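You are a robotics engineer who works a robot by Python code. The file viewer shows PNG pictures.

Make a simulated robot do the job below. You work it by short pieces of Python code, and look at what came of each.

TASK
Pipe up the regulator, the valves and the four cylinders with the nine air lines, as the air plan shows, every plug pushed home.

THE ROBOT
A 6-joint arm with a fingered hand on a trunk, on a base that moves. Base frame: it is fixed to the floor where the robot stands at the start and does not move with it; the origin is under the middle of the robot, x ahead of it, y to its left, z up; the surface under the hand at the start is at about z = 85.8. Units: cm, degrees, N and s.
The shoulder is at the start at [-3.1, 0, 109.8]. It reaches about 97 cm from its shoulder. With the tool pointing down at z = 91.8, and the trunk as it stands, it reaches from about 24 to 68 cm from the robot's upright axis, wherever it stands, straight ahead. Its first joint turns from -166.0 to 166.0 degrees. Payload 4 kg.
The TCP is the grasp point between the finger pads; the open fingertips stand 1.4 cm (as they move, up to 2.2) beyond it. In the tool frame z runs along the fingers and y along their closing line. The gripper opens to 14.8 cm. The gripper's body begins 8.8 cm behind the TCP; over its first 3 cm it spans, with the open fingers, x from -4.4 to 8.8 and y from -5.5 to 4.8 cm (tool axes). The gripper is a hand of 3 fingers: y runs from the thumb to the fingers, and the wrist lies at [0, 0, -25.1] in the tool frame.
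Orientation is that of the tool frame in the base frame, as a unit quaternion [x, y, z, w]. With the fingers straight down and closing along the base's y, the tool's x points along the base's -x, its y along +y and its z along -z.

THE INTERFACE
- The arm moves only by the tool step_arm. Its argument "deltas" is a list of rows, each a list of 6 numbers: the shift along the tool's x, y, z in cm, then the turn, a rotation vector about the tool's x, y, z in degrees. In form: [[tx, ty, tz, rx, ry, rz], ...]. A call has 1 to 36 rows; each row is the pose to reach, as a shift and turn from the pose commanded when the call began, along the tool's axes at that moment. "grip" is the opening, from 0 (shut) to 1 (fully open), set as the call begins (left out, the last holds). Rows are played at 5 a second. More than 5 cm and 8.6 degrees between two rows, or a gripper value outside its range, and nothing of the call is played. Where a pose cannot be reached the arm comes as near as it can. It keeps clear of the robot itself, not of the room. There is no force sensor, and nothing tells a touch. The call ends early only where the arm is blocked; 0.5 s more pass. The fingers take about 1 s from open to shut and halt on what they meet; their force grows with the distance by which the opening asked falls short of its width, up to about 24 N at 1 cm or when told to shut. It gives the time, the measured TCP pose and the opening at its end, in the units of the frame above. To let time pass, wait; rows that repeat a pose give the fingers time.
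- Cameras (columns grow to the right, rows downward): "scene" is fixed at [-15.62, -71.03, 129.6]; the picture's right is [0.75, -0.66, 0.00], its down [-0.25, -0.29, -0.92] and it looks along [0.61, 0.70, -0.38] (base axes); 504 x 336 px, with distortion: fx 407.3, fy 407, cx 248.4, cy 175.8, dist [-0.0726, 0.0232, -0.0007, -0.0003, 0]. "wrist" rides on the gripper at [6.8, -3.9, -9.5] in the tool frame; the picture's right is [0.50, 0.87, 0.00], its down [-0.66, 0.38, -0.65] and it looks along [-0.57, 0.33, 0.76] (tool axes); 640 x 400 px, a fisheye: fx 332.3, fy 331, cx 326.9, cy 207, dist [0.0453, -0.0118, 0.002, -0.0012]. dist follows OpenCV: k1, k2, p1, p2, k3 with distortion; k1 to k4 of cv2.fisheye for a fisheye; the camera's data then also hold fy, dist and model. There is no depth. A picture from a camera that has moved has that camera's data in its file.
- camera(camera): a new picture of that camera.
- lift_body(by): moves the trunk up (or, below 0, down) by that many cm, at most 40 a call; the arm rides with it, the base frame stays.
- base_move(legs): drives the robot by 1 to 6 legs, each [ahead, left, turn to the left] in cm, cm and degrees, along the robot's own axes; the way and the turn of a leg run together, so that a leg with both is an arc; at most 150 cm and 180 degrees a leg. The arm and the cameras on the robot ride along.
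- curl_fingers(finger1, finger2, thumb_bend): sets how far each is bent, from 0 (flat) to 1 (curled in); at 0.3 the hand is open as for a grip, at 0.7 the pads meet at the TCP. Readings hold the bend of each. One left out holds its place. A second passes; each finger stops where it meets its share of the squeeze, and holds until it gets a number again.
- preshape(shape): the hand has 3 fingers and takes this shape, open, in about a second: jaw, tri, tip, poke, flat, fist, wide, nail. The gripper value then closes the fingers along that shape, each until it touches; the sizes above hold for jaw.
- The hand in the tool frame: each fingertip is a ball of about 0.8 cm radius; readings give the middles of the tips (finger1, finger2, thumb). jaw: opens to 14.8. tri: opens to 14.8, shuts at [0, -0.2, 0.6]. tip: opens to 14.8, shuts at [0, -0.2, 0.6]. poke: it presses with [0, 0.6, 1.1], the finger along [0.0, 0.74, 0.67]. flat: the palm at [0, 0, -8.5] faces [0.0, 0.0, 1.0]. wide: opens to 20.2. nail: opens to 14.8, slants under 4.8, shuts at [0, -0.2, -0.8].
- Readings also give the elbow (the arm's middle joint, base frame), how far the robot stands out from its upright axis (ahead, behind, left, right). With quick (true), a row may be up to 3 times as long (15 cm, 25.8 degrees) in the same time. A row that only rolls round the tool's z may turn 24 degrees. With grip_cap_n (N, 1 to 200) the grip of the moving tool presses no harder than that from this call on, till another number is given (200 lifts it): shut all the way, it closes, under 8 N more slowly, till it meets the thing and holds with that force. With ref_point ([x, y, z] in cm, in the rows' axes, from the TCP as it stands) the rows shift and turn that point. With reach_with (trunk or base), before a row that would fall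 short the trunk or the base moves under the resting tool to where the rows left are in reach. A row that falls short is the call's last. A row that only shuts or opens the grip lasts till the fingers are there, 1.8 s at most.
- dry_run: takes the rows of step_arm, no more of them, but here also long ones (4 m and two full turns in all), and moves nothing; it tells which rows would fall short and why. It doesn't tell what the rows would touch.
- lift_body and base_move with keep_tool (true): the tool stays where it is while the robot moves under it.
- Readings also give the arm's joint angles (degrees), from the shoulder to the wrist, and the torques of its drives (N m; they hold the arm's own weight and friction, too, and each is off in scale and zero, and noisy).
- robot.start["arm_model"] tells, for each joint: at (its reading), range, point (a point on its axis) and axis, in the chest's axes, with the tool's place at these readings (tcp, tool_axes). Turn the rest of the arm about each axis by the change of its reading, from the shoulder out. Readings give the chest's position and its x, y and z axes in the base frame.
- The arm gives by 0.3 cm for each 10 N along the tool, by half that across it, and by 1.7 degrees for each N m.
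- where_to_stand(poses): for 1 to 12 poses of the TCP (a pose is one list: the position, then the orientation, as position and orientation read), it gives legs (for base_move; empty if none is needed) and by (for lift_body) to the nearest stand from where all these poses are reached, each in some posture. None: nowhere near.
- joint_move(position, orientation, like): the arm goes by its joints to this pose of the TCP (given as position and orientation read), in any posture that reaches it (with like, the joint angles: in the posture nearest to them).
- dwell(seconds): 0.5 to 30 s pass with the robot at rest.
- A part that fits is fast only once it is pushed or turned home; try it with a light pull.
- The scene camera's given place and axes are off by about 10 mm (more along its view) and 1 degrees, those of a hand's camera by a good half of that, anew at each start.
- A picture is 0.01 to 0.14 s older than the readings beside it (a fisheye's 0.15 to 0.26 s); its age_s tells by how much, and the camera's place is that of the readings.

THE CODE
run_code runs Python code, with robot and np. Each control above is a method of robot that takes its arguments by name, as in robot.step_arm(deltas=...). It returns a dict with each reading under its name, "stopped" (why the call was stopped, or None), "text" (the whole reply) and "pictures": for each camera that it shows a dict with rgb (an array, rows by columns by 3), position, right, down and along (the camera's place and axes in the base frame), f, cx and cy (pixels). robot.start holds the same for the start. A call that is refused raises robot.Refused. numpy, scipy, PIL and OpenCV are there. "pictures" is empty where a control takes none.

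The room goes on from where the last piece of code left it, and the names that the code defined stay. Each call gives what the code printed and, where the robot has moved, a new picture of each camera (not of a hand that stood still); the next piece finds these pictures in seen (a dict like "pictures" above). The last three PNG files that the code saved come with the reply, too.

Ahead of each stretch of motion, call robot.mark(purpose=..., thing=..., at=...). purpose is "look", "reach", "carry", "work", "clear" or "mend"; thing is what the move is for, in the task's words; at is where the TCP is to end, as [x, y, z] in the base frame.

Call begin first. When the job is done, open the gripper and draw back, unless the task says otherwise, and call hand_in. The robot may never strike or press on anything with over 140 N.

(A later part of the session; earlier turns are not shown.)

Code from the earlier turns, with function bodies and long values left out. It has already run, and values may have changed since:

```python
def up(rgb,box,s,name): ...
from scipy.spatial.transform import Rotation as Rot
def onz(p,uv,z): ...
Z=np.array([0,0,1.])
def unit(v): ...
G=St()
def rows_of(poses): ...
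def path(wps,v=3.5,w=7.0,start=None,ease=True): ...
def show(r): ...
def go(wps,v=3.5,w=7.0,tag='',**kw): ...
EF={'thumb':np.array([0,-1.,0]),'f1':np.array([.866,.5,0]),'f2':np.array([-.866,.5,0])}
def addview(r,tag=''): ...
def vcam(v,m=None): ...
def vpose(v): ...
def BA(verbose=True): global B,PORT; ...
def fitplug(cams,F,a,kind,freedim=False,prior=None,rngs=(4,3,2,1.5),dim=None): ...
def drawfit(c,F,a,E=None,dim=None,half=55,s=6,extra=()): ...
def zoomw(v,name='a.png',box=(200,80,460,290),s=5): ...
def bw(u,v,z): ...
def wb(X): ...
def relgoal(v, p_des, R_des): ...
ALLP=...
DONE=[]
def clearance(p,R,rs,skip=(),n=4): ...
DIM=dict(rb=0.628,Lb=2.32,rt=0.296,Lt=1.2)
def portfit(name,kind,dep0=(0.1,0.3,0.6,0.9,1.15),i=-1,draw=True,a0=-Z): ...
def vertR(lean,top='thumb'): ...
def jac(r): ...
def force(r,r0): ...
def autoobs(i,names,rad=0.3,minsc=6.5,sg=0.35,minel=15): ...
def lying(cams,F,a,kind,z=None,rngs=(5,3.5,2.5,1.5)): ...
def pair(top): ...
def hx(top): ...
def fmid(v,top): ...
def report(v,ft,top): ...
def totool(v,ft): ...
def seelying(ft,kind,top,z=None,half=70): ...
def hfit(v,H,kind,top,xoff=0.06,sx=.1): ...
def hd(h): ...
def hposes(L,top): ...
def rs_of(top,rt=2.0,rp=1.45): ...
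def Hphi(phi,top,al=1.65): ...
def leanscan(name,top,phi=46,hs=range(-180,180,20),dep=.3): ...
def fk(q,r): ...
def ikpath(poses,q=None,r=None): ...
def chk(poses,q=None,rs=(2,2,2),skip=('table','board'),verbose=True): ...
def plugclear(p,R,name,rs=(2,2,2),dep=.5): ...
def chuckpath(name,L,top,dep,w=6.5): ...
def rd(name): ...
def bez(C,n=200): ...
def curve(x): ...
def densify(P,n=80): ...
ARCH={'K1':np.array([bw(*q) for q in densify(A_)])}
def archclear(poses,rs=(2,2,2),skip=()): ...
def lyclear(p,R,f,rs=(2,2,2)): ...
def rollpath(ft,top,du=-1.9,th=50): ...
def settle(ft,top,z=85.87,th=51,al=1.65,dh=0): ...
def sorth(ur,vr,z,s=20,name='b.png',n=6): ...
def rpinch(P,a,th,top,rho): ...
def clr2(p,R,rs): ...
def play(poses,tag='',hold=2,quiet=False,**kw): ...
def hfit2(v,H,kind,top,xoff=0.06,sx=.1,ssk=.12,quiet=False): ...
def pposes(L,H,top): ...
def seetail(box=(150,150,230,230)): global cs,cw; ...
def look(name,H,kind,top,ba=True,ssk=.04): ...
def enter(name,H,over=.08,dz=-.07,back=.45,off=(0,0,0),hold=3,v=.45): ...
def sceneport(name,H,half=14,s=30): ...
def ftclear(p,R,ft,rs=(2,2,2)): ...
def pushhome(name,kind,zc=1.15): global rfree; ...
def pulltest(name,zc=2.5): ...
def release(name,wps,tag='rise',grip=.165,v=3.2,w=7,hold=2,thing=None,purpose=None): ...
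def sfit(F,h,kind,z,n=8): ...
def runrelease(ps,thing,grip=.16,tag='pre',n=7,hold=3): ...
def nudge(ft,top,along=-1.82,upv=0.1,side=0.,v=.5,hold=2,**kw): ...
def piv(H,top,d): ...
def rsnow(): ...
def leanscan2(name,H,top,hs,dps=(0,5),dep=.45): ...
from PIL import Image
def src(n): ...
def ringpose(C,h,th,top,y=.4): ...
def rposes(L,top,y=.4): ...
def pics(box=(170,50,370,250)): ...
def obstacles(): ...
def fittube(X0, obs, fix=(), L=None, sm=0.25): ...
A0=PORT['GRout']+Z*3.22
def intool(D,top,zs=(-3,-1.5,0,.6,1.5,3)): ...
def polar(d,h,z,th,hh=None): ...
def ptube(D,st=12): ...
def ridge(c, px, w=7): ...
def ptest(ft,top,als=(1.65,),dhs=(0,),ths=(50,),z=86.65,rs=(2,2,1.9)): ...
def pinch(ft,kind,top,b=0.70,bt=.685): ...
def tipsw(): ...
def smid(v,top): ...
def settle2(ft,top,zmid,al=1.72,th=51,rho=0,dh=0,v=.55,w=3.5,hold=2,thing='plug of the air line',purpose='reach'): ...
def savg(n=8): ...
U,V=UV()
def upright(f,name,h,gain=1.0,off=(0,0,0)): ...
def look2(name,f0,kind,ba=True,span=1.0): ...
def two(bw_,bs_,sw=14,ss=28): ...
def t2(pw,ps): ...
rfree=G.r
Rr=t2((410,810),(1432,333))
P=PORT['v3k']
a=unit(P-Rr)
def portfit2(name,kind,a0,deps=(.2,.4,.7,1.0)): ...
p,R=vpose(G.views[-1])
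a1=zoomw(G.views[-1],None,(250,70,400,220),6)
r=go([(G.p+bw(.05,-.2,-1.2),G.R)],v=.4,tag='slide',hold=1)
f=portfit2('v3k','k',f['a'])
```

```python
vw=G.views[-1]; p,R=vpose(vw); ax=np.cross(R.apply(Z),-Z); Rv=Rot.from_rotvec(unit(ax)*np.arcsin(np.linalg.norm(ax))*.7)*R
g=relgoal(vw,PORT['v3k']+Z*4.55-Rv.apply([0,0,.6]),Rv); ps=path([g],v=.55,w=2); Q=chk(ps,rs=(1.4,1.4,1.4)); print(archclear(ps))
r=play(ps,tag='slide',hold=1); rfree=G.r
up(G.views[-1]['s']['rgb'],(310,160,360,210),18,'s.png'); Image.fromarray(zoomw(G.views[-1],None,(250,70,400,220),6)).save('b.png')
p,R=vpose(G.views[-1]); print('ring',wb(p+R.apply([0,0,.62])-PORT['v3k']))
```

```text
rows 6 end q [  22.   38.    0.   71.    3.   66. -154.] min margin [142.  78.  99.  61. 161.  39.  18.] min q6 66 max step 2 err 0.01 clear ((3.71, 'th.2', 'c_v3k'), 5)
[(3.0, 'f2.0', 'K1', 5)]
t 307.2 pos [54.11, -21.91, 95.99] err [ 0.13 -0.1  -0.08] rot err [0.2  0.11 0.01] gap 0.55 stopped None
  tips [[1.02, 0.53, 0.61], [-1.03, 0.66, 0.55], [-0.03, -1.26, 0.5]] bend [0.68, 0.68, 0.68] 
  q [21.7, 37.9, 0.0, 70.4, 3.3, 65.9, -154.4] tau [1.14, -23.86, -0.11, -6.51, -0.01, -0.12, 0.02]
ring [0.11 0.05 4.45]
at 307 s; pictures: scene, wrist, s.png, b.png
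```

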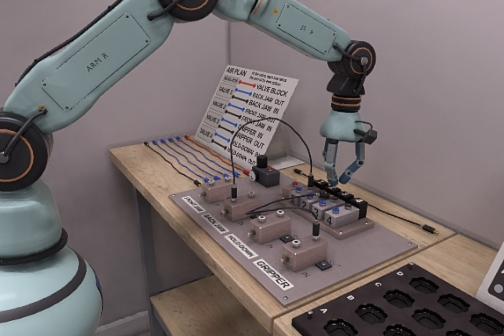

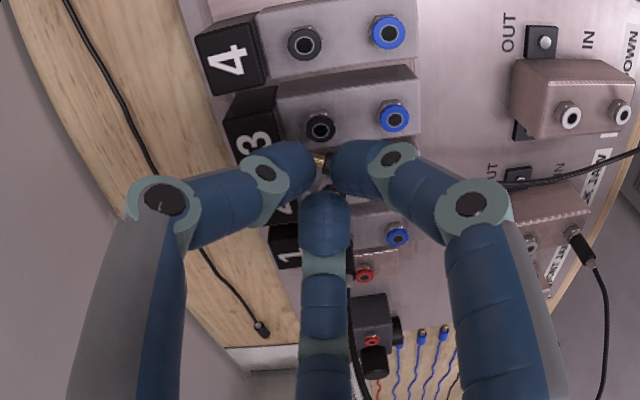

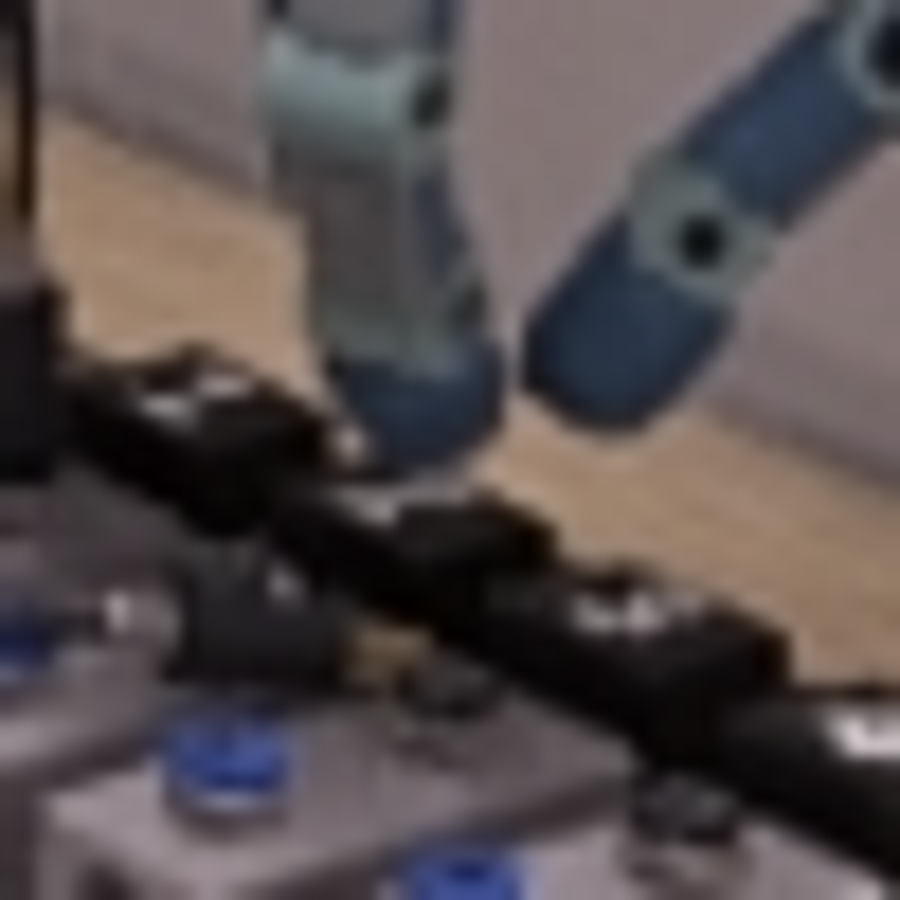

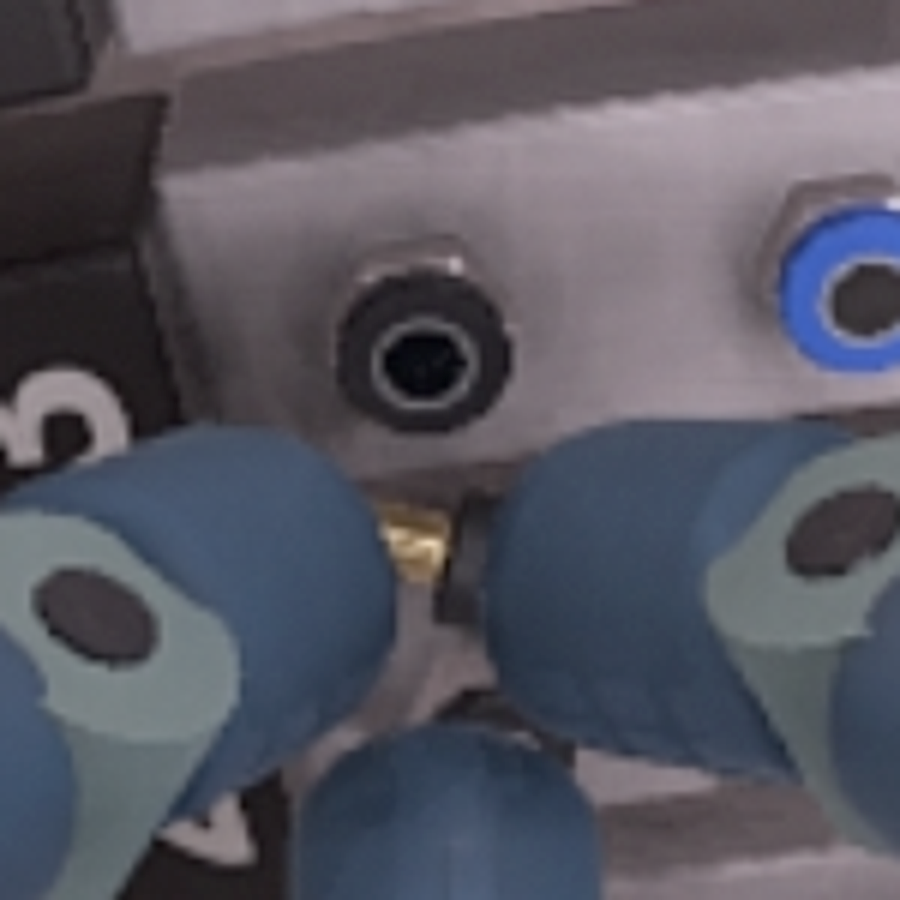

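```python
import time
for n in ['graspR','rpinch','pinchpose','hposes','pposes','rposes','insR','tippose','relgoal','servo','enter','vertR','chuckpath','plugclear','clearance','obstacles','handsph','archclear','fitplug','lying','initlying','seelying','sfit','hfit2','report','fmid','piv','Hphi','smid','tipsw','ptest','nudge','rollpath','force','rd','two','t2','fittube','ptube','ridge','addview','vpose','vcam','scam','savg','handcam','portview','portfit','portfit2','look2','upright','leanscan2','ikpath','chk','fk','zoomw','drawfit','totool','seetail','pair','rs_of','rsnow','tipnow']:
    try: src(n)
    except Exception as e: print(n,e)
pics()
```

```text
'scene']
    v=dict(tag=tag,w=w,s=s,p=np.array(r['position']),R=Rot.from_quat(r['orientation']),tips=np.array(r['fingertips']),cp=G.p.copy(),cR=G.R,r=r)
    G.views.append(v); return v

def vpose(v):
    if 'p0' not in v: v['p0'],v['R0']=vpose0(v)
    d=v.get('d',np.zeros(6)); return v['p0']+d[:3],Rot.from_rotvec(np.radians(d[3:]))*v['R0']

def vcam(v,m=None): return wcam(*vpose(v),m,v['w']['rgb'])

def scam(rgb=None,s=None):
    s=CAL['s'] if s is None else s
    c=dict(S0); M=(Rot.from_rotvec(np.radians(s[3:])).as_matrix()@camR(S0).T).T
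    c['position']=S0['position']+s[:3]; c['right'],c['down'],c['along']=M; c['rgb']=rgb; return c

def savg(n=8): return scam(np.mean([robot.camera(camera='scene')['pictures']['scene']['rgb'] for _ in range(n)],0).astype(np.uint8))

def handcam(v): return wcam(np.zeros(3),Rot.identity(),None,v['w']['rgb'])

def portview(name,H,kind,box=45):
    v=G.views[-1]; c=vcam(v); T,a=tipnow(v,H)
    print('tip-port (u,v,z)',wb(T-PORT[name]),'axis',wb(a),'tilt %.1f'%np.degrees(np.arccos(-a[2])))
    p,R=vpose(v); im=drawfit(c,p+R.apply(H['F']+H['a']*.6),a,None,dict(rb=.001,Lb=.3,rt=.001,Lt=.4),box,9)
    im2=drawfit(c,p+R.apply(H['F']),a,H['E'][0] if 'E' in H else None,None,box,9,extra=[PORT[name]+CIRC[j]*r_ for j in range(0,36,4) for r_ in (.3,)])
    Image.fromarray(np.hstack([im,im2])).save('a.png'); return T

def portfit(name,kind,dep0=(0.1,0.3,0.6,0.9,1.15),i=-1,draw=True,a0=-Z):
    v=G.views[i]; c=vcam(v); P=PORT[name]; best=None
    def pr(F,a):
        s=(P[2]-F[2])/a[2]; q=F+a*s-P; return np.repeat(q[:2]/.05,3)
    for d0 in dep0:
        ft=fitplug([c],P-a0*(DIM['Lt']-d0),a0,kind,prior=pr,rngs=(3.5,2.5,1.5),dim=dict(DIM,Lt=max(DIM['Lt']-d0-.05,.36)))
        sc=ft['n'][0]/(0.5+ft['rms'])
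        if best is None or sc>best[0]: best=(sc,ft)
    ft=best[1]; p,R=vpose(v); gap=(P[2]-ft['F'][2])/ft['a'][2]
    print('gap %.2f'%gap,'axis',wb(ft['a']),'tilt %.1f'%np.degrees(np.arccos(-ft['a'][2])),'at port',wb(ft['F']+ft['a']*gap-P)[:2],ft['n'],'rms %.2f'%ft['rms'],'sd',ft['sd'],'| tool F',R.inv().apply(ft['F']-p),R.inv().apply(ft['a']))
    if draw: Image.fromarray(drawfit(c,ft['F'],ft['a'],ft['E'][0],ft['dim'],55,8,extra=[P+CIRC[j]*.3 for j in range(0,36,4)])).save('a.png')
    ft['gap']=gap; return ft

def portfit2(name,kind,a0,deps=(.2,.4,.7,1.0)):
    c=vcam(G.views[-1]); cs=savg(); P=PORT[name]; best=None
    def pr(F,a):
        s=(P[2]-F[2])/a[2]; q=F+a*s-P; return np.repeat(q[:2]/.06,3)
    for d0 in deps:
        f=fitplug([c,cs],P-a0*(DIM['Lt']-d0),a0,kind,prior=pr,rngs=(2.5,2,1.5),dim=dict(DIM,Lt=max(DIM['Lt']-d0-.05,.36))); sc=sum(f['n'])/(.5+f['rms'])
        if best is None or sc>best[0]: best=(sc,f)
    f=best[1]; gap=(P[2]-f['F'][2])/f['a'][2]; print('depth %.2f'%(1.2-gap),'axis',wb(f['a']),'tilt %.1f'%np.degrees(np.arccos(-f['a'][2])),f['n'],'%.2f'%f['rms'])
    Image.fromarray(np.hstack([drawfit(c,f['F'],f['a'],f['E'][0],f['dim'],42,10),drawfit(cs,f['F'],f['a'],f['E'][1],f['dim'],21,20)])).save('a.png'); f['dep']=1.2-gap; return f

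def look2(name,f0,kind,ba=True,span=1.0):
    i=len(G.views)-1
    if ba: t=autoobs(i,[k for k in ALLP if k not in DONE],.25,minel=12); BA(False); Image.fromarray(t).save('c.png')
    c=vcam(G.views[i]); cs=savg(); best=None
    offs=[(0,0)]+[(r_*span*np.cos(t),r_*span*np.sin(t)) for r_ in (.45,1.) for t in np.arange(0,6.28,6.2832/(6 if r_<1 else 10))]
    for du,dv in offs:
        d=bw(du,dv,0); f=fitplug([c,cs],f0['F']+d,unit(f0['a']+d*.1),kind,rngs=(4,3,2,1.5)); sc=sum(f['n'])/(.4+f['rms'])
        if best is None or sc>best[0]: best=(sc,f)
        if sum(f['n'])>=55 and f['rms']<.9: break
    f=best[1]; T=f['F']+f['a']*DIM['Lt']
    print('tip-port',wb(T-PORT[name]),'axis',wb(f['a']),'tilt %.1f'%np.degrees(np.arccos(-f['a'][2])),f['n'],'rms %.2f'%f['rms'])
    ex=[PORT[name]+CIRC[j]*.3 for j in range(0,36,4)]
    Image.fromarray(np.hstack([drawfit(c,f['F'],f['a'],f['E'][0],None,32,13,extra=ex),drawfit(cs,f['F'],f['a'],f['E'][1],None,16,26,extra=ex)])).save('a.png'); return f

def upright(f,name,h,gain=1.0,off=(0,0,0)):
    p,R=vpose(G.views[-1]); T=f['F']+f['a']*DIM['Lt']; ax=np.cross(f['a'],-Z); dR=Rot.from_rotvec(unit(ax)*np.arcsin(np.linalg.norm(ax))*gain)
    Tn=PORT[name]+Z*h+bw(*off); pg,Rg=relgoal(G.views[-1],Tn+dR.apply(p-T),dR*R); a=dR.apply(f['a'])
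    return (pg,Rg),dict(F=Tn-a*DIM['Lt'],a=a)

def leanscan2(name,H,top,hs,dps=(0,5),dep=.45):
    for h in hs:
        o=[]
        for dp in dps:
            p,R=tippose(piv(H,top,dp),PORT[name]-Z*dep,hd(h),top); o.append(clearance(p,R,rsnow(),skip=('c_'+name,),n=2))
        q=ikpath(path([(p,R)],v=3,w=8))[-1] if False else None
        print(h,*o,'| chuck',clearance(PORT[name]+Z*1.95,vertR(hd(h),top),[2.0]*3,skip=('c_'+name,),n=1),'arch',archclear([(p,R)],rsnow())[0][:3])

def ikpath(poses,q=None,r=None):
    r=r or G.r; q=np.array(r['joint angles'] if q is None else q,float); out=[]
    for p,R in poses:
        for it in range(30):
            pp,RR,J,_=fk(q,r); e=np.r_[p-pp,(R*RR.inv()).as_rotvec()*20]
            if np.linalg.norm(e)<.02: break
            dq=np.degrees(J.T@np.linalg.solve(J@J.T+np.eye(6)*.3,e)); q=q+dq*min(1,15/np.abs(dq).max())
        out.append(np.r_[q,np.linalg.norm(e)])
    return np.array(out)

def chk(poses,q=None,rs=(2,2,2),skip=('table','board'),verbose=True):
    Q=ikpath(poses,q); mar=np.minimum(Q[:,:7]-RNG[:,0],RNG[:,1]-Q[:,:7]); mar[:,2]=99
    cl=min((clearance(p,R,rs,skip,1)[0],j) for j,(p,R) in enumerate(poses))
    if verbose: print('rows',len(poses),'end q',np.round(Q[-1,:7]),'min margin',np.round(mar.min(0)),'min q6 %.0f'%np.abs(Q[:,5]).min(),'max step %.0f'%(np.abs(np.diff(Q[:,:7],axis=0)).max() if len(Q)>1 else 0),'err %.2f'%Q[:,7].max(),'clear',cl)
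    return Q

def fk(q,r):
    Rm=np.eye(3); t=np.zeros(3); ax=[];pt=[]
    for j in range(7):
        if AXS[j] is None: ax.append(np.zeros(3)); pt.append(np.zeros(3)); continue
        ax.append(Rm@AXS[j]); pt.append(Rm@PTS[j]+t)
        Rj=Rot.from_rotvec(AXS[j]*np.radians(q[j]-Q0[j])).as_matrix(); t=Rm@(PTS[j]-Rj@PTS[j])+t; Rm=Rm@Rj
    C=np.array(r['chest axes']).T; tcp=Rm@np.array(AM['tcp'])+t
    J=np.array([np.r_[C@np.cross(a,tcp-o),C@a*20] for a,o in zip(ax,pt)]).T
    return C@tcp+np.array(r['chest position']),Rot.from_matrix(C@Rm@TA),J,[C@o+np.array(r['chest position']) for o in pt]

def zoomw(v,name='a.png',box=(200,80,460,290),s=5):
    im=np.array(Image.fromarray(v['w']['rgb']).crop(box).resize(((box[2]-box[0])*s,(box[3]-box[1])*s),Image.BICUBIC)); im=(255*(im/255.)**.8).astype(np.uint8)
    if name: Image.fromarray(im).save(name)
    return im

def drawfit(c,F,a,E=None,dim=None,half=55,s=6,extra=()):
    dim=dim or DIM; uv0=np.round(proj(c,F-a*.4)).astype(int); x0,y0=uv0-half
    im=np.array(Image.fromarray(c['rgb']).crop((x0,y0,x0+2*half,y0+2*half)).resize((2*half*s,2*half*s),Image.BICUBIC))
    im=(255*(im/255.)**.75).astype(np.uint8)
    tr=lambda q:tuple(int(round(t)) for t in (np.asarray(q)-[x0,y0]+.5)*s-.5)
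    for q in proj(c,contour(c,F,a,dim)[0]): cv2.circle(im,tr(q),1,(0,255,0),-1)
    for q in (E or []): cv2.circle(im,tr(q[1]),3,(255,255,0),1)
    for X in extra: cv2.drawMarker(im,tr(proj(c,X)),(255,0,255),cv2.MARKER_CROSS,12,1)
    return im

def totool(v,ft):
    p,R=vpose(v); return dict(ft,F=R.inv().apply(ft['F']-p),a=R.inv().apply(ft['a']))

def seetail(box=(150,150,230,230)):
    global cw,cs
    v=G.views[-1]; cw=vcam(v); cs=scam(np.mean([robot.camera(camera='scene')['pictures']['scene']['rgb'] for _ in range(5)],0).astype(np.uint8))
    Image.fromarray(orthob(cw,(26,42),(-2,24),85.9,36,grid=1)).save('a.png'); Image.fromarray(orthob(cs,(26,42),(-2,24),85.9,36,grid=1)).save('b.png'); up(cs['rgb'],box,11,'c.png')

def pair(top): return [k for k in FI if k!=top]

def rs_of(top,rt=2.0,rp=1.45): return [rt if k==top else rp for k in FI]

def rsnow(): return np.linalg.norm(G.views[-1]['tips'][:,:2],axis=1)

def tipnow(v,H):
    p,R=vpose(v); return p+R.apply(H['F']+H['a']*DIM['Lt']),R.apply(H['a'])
at 307 s; pictures: w.png, s.png
```

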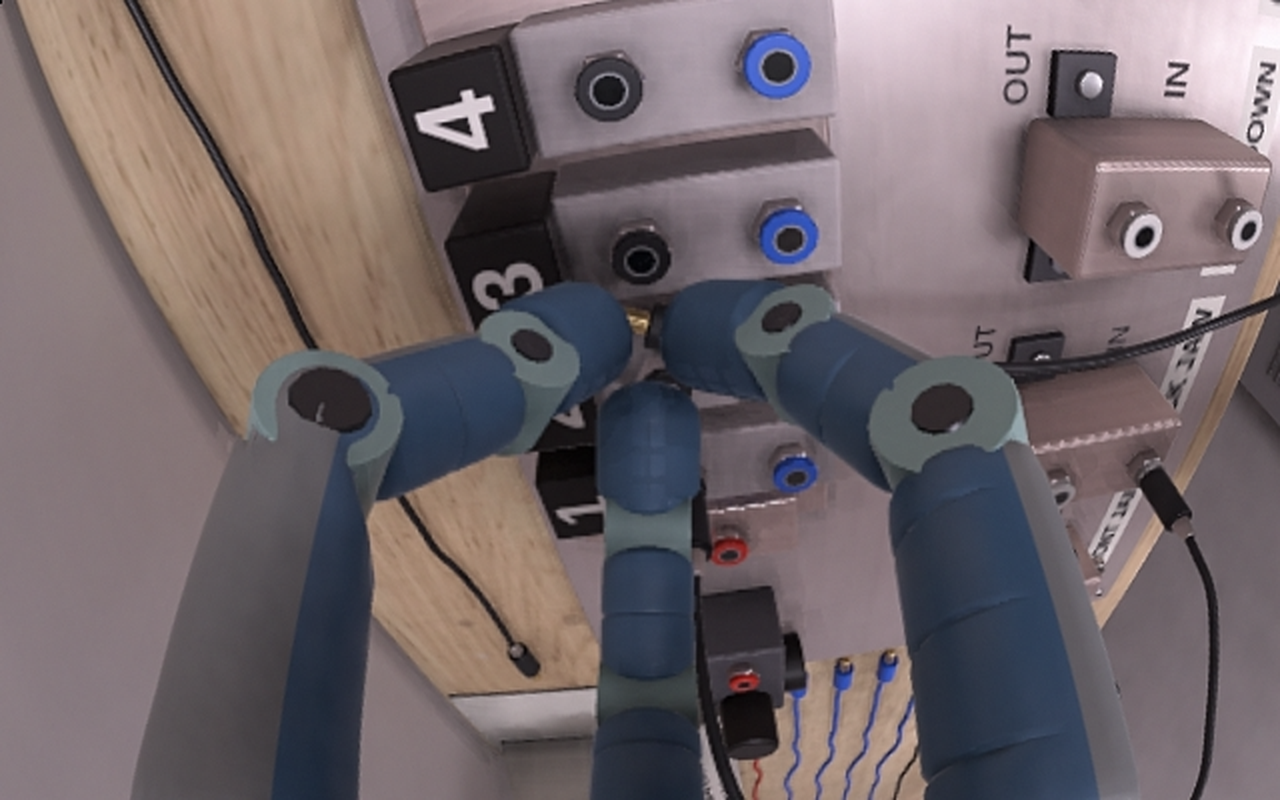

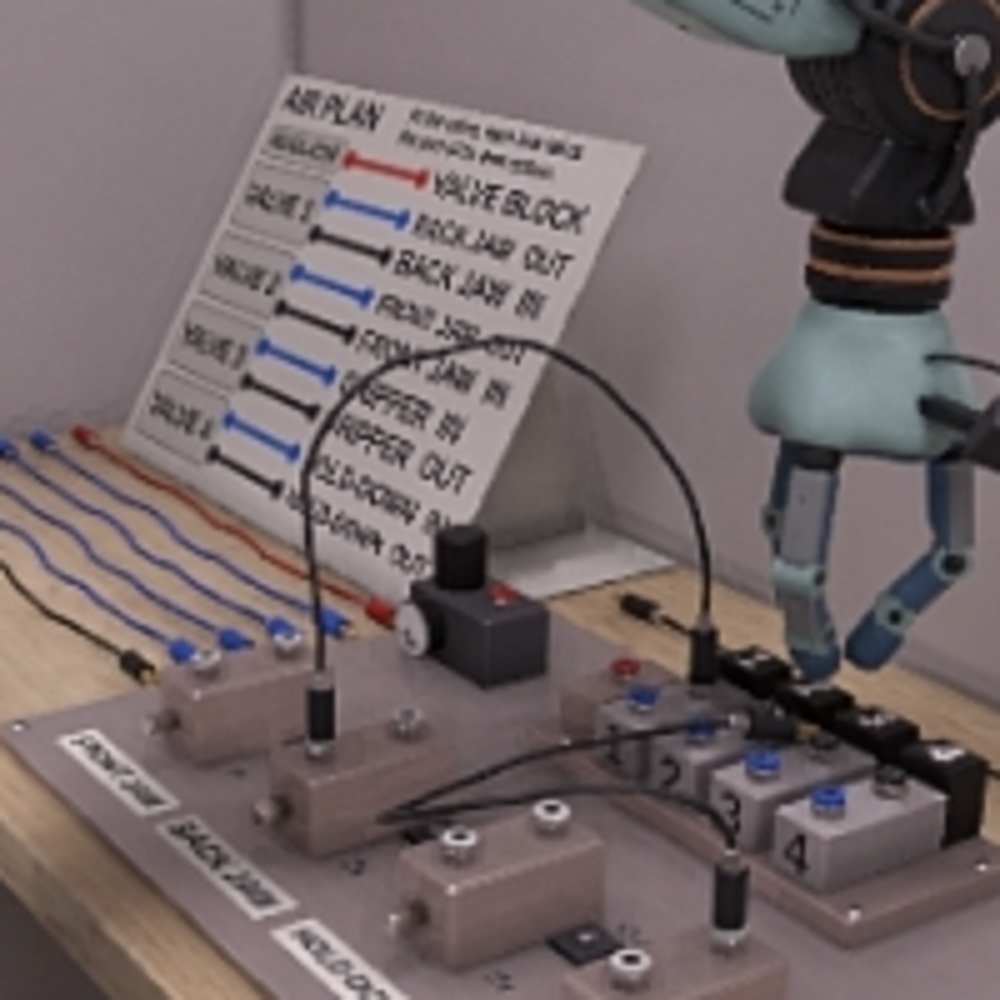

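```python
cs=savg(12)
im=np.array(Image.fromarray(cs['rgb']).crop((235,170,350,240)).resize((115*12,70*12),Image.BICUBIC)); im=(255*(im/255.)**.7).astype(np.uint8); Image.fromarray(im).save('a.png')
fs=sfit(bw(56,-11,90.4),-20,'k',90.42)
i=len(G.views)-1
t=autoobs(i,[k for k in ALLP if k not in DONE],.25,minel=12); BA(False)
zoomw(G.views[-1],'b.png',(280,110,460,230),7)
```

```text
scene: F [ 57.01 -10.19  90.42] heading 3 [19] 0.18
at 307 s; pictures: a.png, c.png, b.png
```

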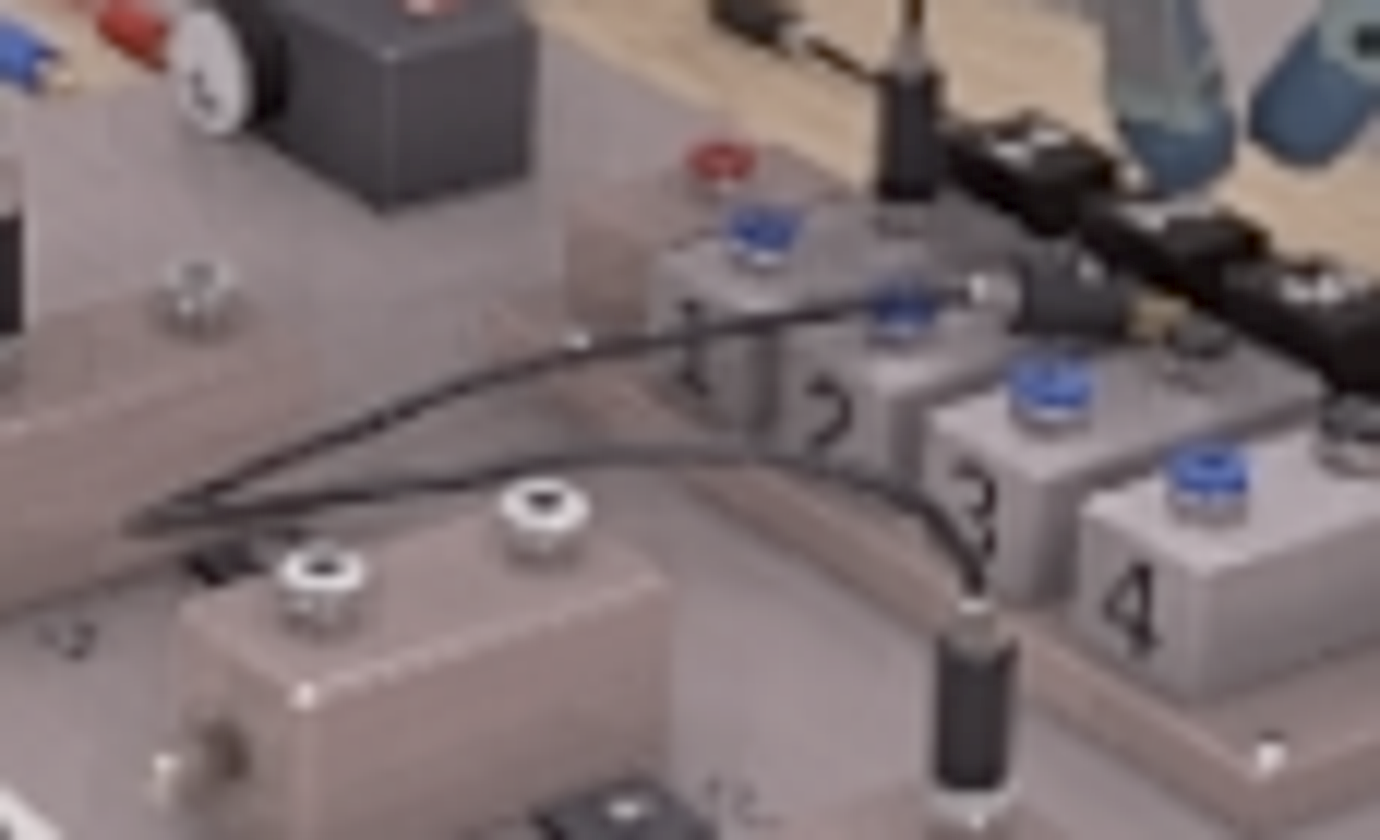

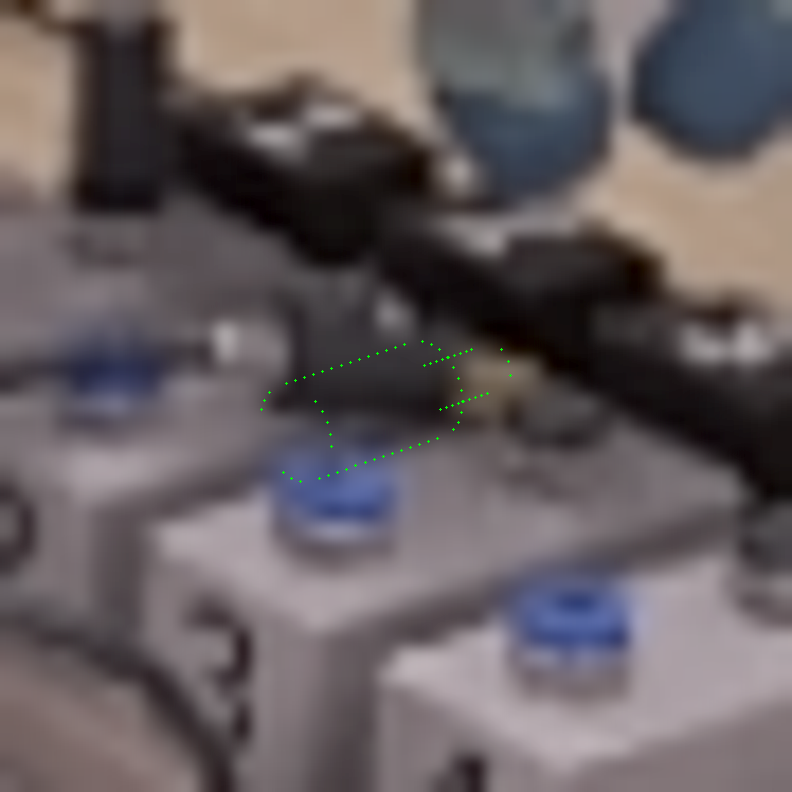

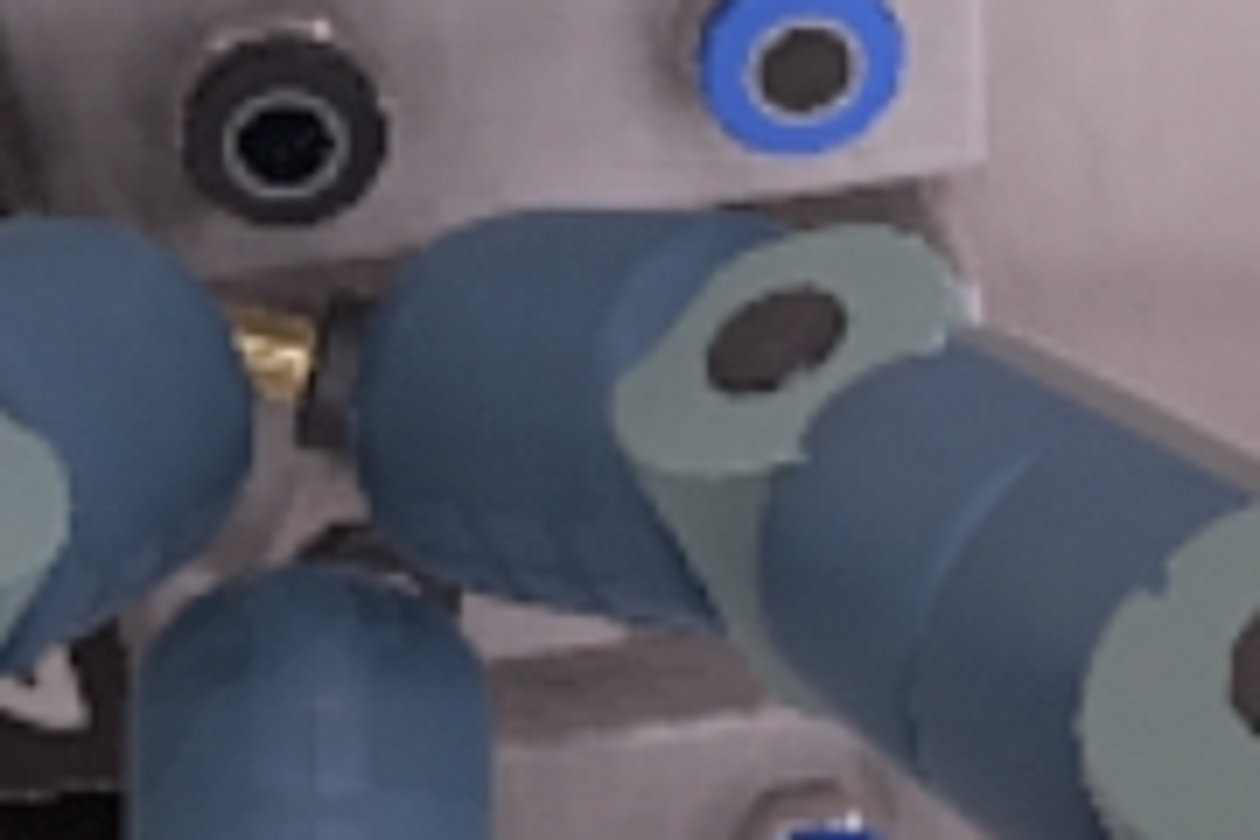

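```python
cw=vcam(G.views[-1])
sp_=np.array([(975,575),(940,520),(880,485),(790,460),(690,455),(560,468),(440,487),(300,505),(180,520),(135,520),(200,488),(300,445),(400,405),(500,368),(600,345),(700,328),(800,312),(900,300),(965,292)])/12+[235,170]-.46
wp_=ridge(cw,np.array([(1015,371),(1060,368),(1110,360),(1160,346),(1210,327),(1270,300)])/2,3)
Xc=onz(cs,sp_[-1],91.1); print('cone end',wb(Xc))
X0=[A0,bw(41.5,-21,96),bw(39,-17.5,95),bw(37,-13,92.5),bw(37.5,-9,90.5),bw(41,-7,90),bw(45,-6.7,90.3),bw(49.5,-7.5,90.8),Xc]
Dt=fittube(X0,[(cs,sp_),(cw,wp_)],fix=[(0,A0),(8,Xc)],L=38.0); ptube(Dt,10)
f=fitplug([cs,cw],bw(56.6,-9.9,90.5),unit(hd(-20)-Z*.2),'k',rngs=(3,2,1.5)); print(wb(f['F']),wb(f['a']),f['n'],f['rms'])
Image.fromarray(np.hstack([drawfit(cs,f['F'],f['a'],f['E'][0],None,20,18),drawfit(cw,f['F'],f['a'],f['E'][1],None,40,9)])).save('a.png')
for h in (-5,-15,-25,-35):
    for th in (40,48,56):
        p,R=ringpose(bw(51.3,-8.1,90.9),h,th,'thumb'); print(h,th,clearance(p,R,(2,2,2),n=3),archclear([(p,R)])[0][:3],np.round(ikpath(path([(p,R)]))[-1]))
```

```text
cone end [54.41 -8.88 91.1 ]
rms 0.33 length 38.9
0.0 [ 42.62 -22.74  94.  ] hd 179 el 64
2.3 [ 41.32 -22.5   95.9 ] hd 161 el 40
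4.2 [ 39.83 -21.82  96.76] hd 150 el 12
6.1 [ 38.3  -20.8   96.84] hd 141 el -7
8.0 [ 36.89 -19.5   96.43] hd 132 el -17
10.0 [ 35.76 -18.02  95.78] hd 121 el -21
11.9 [ 35.01 -16.41  95.08] hd 108 el -23
13.8 [ 34.6  -14.69  94.3 ] hd 98 el -25
15.9 [ 34.48 -12.85  93.37] hd 88 el -28
17.9 [ 34.76 -11.09  92.43] hd 70 el -26
19.8 [35.67 -9.71 91.74] hd 38 el -15
21.6 [37.3  -8.88 91.46] hd 17 el -3
23.7 [39.3  -8.41 91.44] hd 10 el 1
25.7 [41.3  -8.06 91.49] hd 9 el 1
27.6 [43.19 -7.8  91.52] hd 6 el 0
29.5 [45.07 -7.67 91.51] hd 1 el -1
31.4 [46.98 -7.72 91.45] hd -4 el -2
33.3 [48.9  -7.92 91.35] hd -8 el -3
35.3 [50.83 -8.21 91.25] hd -10 el -3
37.2 [52.73 -8.56 91.16] hd -11 el -2
[ 56.64 -10.    90.63] [ 0.94 -0.27 -0.21] [15, 1] 0.2830027433856159
-5 40 [(0.21, 'th.2', 'c_v2b'), (0.58, 'f2.2', 'V2'), (0.6, 'f2.2', 'V1')] (4.4, 'palm', 'K1') [  19.   21.    0.  129.  164.   18. -346.    0.]
-5 48 [(0.4, 'th.2', 'c_v2b'), (0.44, 'f2.2', 'V2'), (0.47, 'f2.2', 'V1')] (3.3, 'palm', 'K1') [  19.   23.    0.  133.  -10.  -33. -173.    0.]
-5 56 [(0.29, 'f2.2', 'V2'), (0.34, 'f2.2', 'V1'), (0.58, 'f1.0', 'c_HDout')] (2.4, 'palm', 'K1') [  19.   26.    0.  137.   -7.  -48. -175.    0.]
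-15 40 [(0.21, 'th.2', 'c_v2b'), (0.25, 'f2.2', 'V1'), (0.34, 'f2.2', 'V2')] (3.4, 'palm', 'K1') [  15.   20.    0.  128. -164.   17.   -6.    0.]
-15 48 [(0.14, 'f2.2', 'V1'), (0.2, 'f2.2', 'V2'), (0.41, 'th.2', 'c_v2b')] (2.0, 'palm', 'K1') [  14.   23.    0.  133. -167.   32.   -2.    0.]
-15 56 [(0.03, 'f2.2', 'V1'), (0.06, 'f2.2', 'V2'), (0.38, 'f1.0', 'c_HDout')] (0.8, 'palm', 'K1') [  13.   26.    0.  136. -168.   47.    0.    0.]
-25 40 [(-0.09, 'f2.2', 'V1'), (0.13, 'f2.2', 'V2'), (0.23, 'th.2', 'c_v2b')] (3.1, 'palm', 'K1') [  10.   21.    0.  127. -133.   19.  -25.    0.]
-25 48 [(-0.17, 'f2.2', 'V1'), (-0.01, 'f2.2', 'V2'), (0.43, 'th.2', 'c_v2b')] (1.7, 'body', 'K1') [   9.   23.    0.  131. -145.   32.  -12.    0.]
-25 56 [(-0.29, 'f2.2', 'V1'), (-0.14, 'f2.2', 'V2'), (0.31, 'f1.0', 'HD')] (0.3, 'body', 'K1') [   7.   27.    0.  134. -149.   46.   -6.    0.]
-35 40 [(-0.37, 'f2.2', 'V1'), (-0.04, 'f2.2', 'V2'), (0.27, 'th.2', 'c_v2b')] (1.8, 'body', 'K1') [   7.   22.    0.  124. -109.   24.  -38.    0.]
-35 48 [(-0.56, 'f2.2', 'V1'), (-0.17, 'f2.2', 'V2'), (0.46, 'th.2', 'c_v2b')] (-0.1, 'body', 'K1') [   4.   24.    0.  127. -123.   34.  -21.    0.]
-35 56 [(-0.71, 'f2.2', 'V1'), (-0.28, 'f2.2', 'V2'), (0.47, 'f2.2', 'c_v1b')] (-1.9, 'body', 'K1') [   2.   28.    0.  130. -130.   46.  -12.    0.]
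at 307 s; pictures: a.png
```

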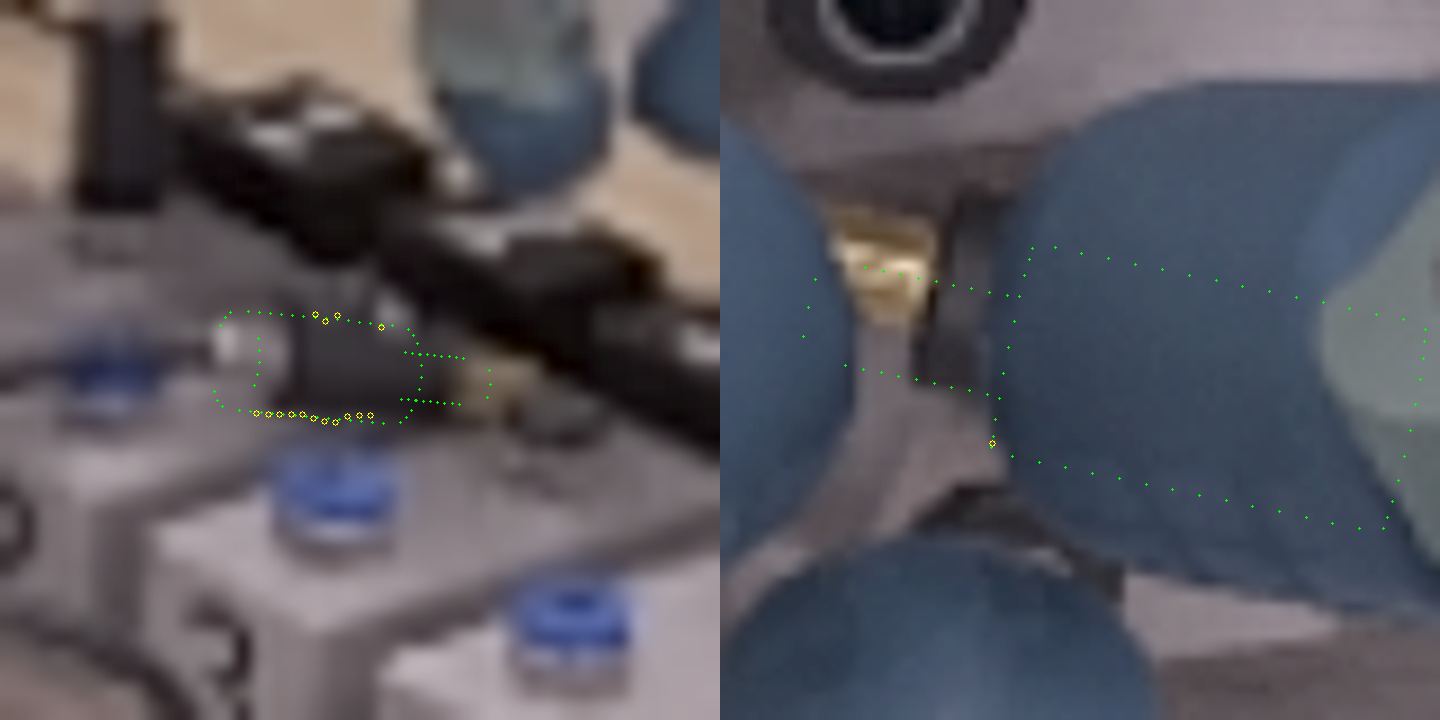

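```python
R0=G.R; e=R0.apply(unit(EF['thumb'])); print('heading now',np.degrees(np.arctan2(e@V,e@U)),wb(R0.apply(Z)),wb(G.p))
wps=rposes([(54.5,-11.3,96.2,-35,14),(52,-9.6,95.4,-33,32),(50.4,-8.5,93.9,-22,44)],'thumb')
ps=path(wps,v=2.5,w=5); Q=chk(ps,rs=(1.8,1.8,1.8)); print(np.round(Q[:,:7])); print(archclear(ps))
ARCH['K3']=Dt[:150]; print(archclear(ps)); del ARCH['K3']
print(robot.dry_run(deltas=rows_of(ps))['text'][:400])
```

```text
heading now -39.00382389212233 [-0.04  0.   -1.  ] [ 56.85 -12.54  96.07]
rows 12 end q [  12.   16.    0.  131. -145.   22.  -17.] min margin [143.  83.  99.  16.  19.  54.  18.] min q6 14 max step 30 err 0.01 clear ((2.65, 'f2.2', 'c_v2b'), 10)
[[  21.   35.    0.   75.    2.   61. -154.]
 [  20.   31.    0.   83.    0.   54. -153.]
 [  19.   27.    0.   90.   -2.   47. -152.]
 [  18.   24.    0.   96.   -6.   39. -149.]
 [  17.   21.    0.  102.  -11.   32. -143.]
 [  15.   19.    0.  108.  -20.   26. -134.]
 [  13.   18.    0.  113.  -35.   20. -119.]
 [  12.   17.    0.  118.  -58.   17.  -95.]
 [  12.   16.    0.  122.  -85.   14.  -71.]
 [  12.   16.    0.  126. -115.   15.  -43.]
 [  12.   16.    0.  130. -138.   19.  -23.]
 [  12.   16.    0.  131. -145.   22.  -17.]]
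[(2.0, 'f2.0', 'K1', 2)]
[(2.0, 'f2.0', 'K1', 2), (2.6, 'f1.1', 'K3', 11)]
every row is in reach
fingertips at the last pose, as now bent (base frame): [[47.2, -17.2, 93.2], [48.2, -15.5, 93.2], [48.8, -17.1, 94.4]]
at 307 s; pictures: scene, wrist
```

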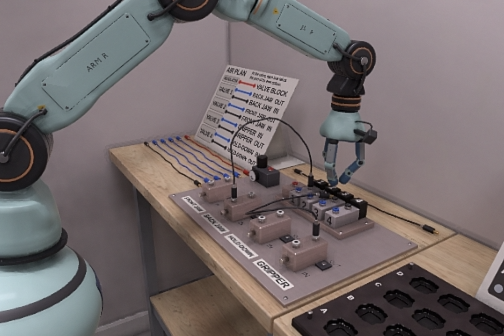

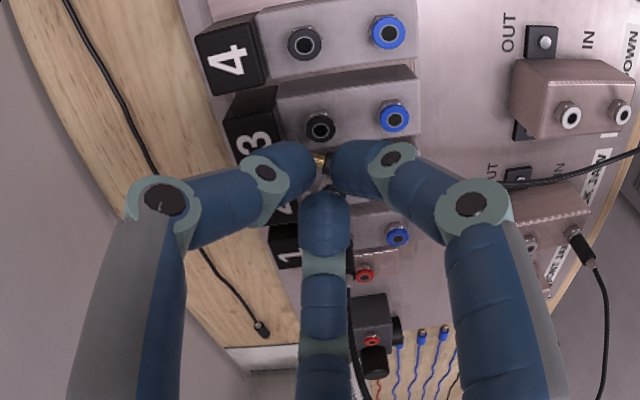

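```python
wps=rposes([(54.5,-11.3,96.2,-35,14),(52,-9.6,95.2,-33,32),(50.5,-8.5,93.4,-22,44)],'thumb')
robot.mark(purpose='mend',thing='tube of the black line whose plug tipped out at valve 3',at=wps[-1][0].tolist())
r=go(wps,v=2.5,w=4,tag='hover',grip=.13,hold=3)
i=len(G.views)-1; t=autoobs(i,[k for k in ALLP if k not in DONE],.25,minel=12); BA(False); tipsw(); pics()
```

```text
t 310.8 pos [47.73, -16.32, 93.56] err [-0.06  0.08  0.01] rot err [ 0.1   0.31 -0.04] gap 1.99 stopped None
  tips [[1.48, 0.94, 0.61], [-1.44, 1.01, 0.59], [-0.01, -1.74, 0.67]] bend [0.65, 0.65, 0.64] 
  q [11.6, 17.0, 0.0, 131.0, -144.8, 22.0, -17.3] tau [0.84, -15.1, -0.2, -4.78, -0.08, 0.59, 0.0]
tips [[49.05, -9.46, 92.44], [50.09, -6.73, 92.41], [51.44, -8.82, 94.25]]
at 311 s; pictures: scene, wrist, w.png, s.png
```

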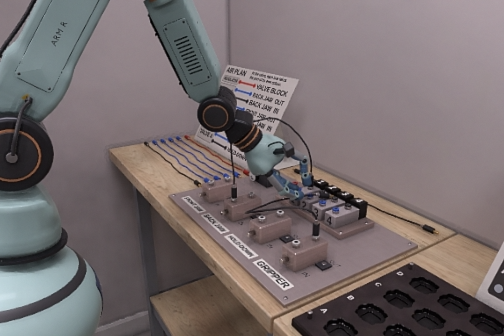

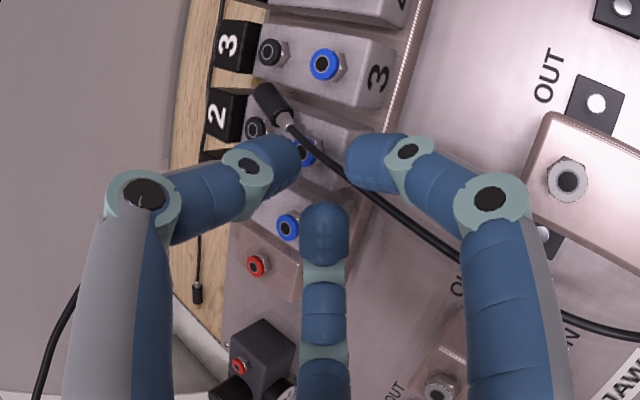

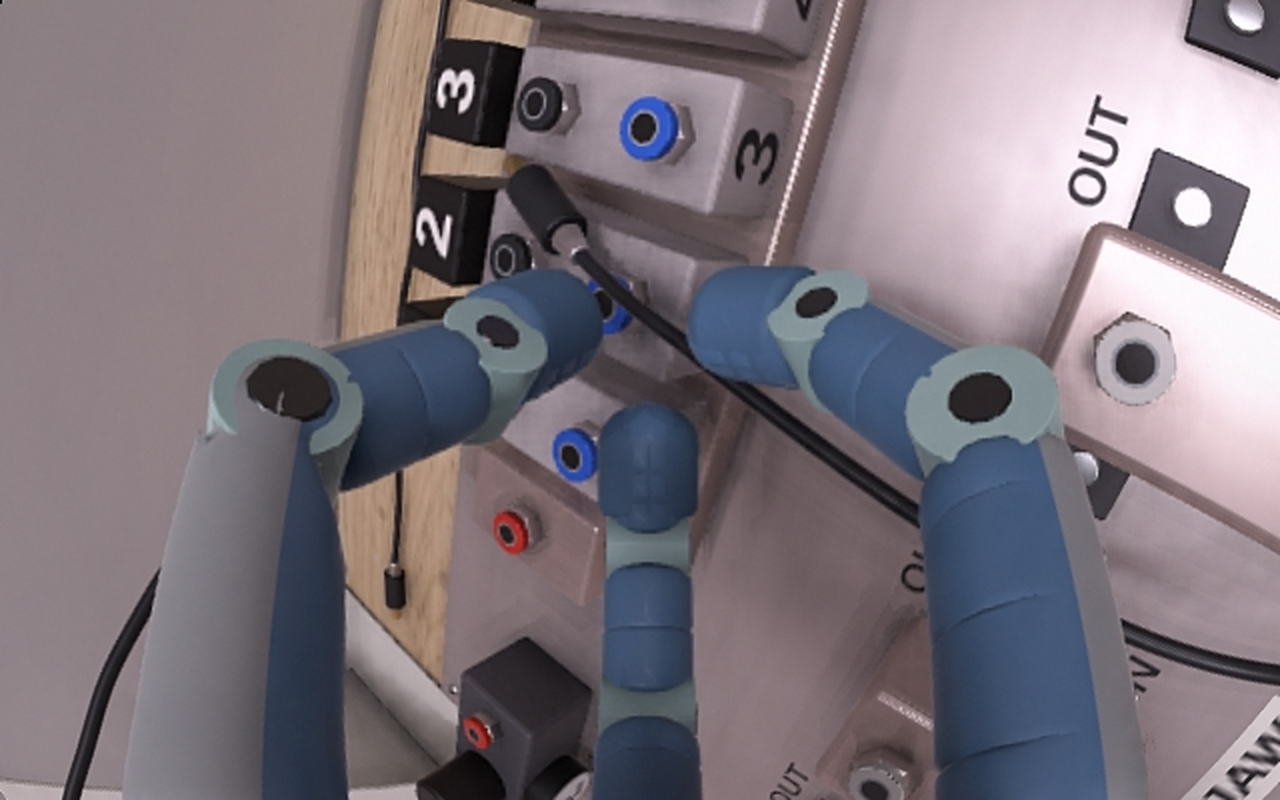

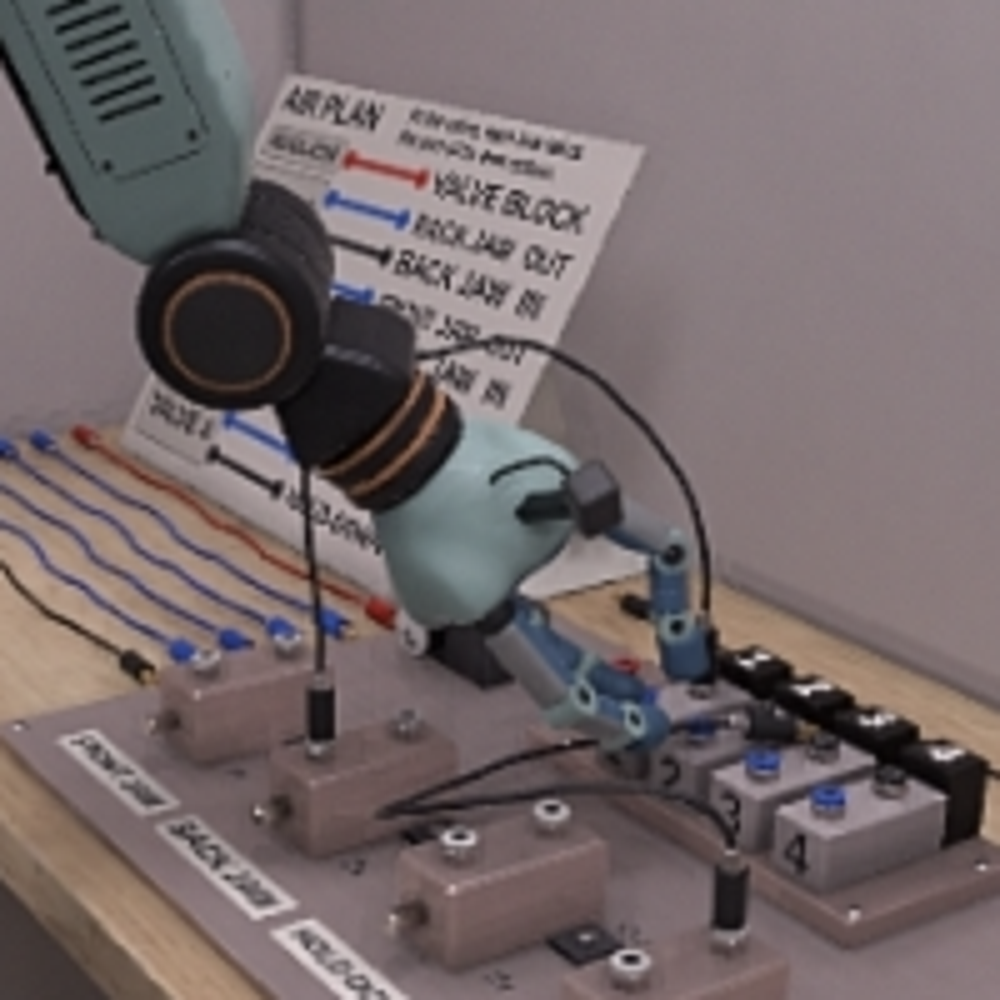

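```python
cw2=vcam(G.views[-1])
wp2=ridge(cw2,np.array([(592,270),(615,293),(645,318),(675,337),(745,396),(790,429),(850,472),(905,508),(1140,634),(1200,655),(1265,669)])/2,5)
f=fitplug([cs,cw2],bw(57.1,-10.4,90.5),unit(hd(-20)-Z*.2),'k',rngs=(5,3,2,1.5)); print(wb(f['F']),wb(f['a']),f['n'],f['rms']); Xc=f['F']-f['a']*3.22; print('cone',wb(Xc))
Image.fromarray(np.hstack([drawfit(cs,f['F'],f['a'],f['E'][0],None,20,18),drawfit(cw2,f['F'],f['a'],f['E'][1],None,40,9)])).save('a.png')
X0=[Dt[int(j)] for j in np.linspace(0,199,10)]
Dt=fittube(X0,[(cs,sp_[:-1]),(cw,wp_),(cw2,wp2)],fix=[(0,A0),(9,Xc)],L=38.5); ptube(Dt,7)
```

```text
[ 56.98 -10.41  90.46] [ 0.91 -0.32 -0.25] [19, 47] 0.6995570285983079
cone [54.04 -9.37 91.25]
rms 0.41 length 39.0
0.0 [ 42.62 -22.74  94.  ] hd 169 el 66
1.7 [ 41.79 -22.49  95.43] hd 157 el 47
3.0 [ 40.84 -22.01  96.26] hd 149 el 25
4.3 [ 39.82 -21.32  96.62] hd 143 el 6
5.6 [ 38.8  -20.48  96.6 ] hd 137 el -8
7.0 [ 37.87 -19.51  96.31] hd 130 el -17
8.4 [ 37.08 -18.45  95.85] hd 122 el -22
9.8 [ 36.49 -17.33  95.32] hd 113 el -24
11.1 [ 36.07 -16.18  94.78] hd 107 el -24
12.5 [ 35.72 -14.99  94.23] hd 106 el -23
13.9 [ 35.37 -13.77  93.7 ] hd 106 el -22
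15.2 [ 35.04 -12.55  93.17] hd 102 el -24
16.6 [ 34.89 -11.34  92.6 ] hd 90 el -27
18.0 [ 35.05 -10.16  91.94] hd 72 el -31
19.4 [35.59 -9.05 91.22] hd 55 el -29
20.8 [36.44 -8.13 90.6 ] hd 38 el -21
22.1 [37.54 -7.47 90.24] hd 21 el -7
23.5 [38.83 -7.12 90.2 ] hd 8 el 4
24.9 [40.21 -7.01 90.37] hd 0 el 10
26.3 [41.6  -7.06 90.66] hd -5 el 12
27.7 [42.93 -7.2  90.95] hd -8 el 12
29.0 [44.24 -7.4  91.22] hd -10 el 10
30.3 [45.53 -7.63 91.42] hd -10 el 7
31.7 [46.85 -7.87 91.54] hd -10 el 3
33.0 [48.18 -8.11 91.59] hd -10 el 0
34.4 [49.52 -8.36 91.57] hd -11 el -2
35.8 [50.85 -8.62 91.5 ] hd -12 el -3
37.1 [52.18 -8.9  91.41] hd -13 el -4
38.5 [53.49 -9.21 91.31] hd -14 el -5
at 311 s; pictures: a.png
```

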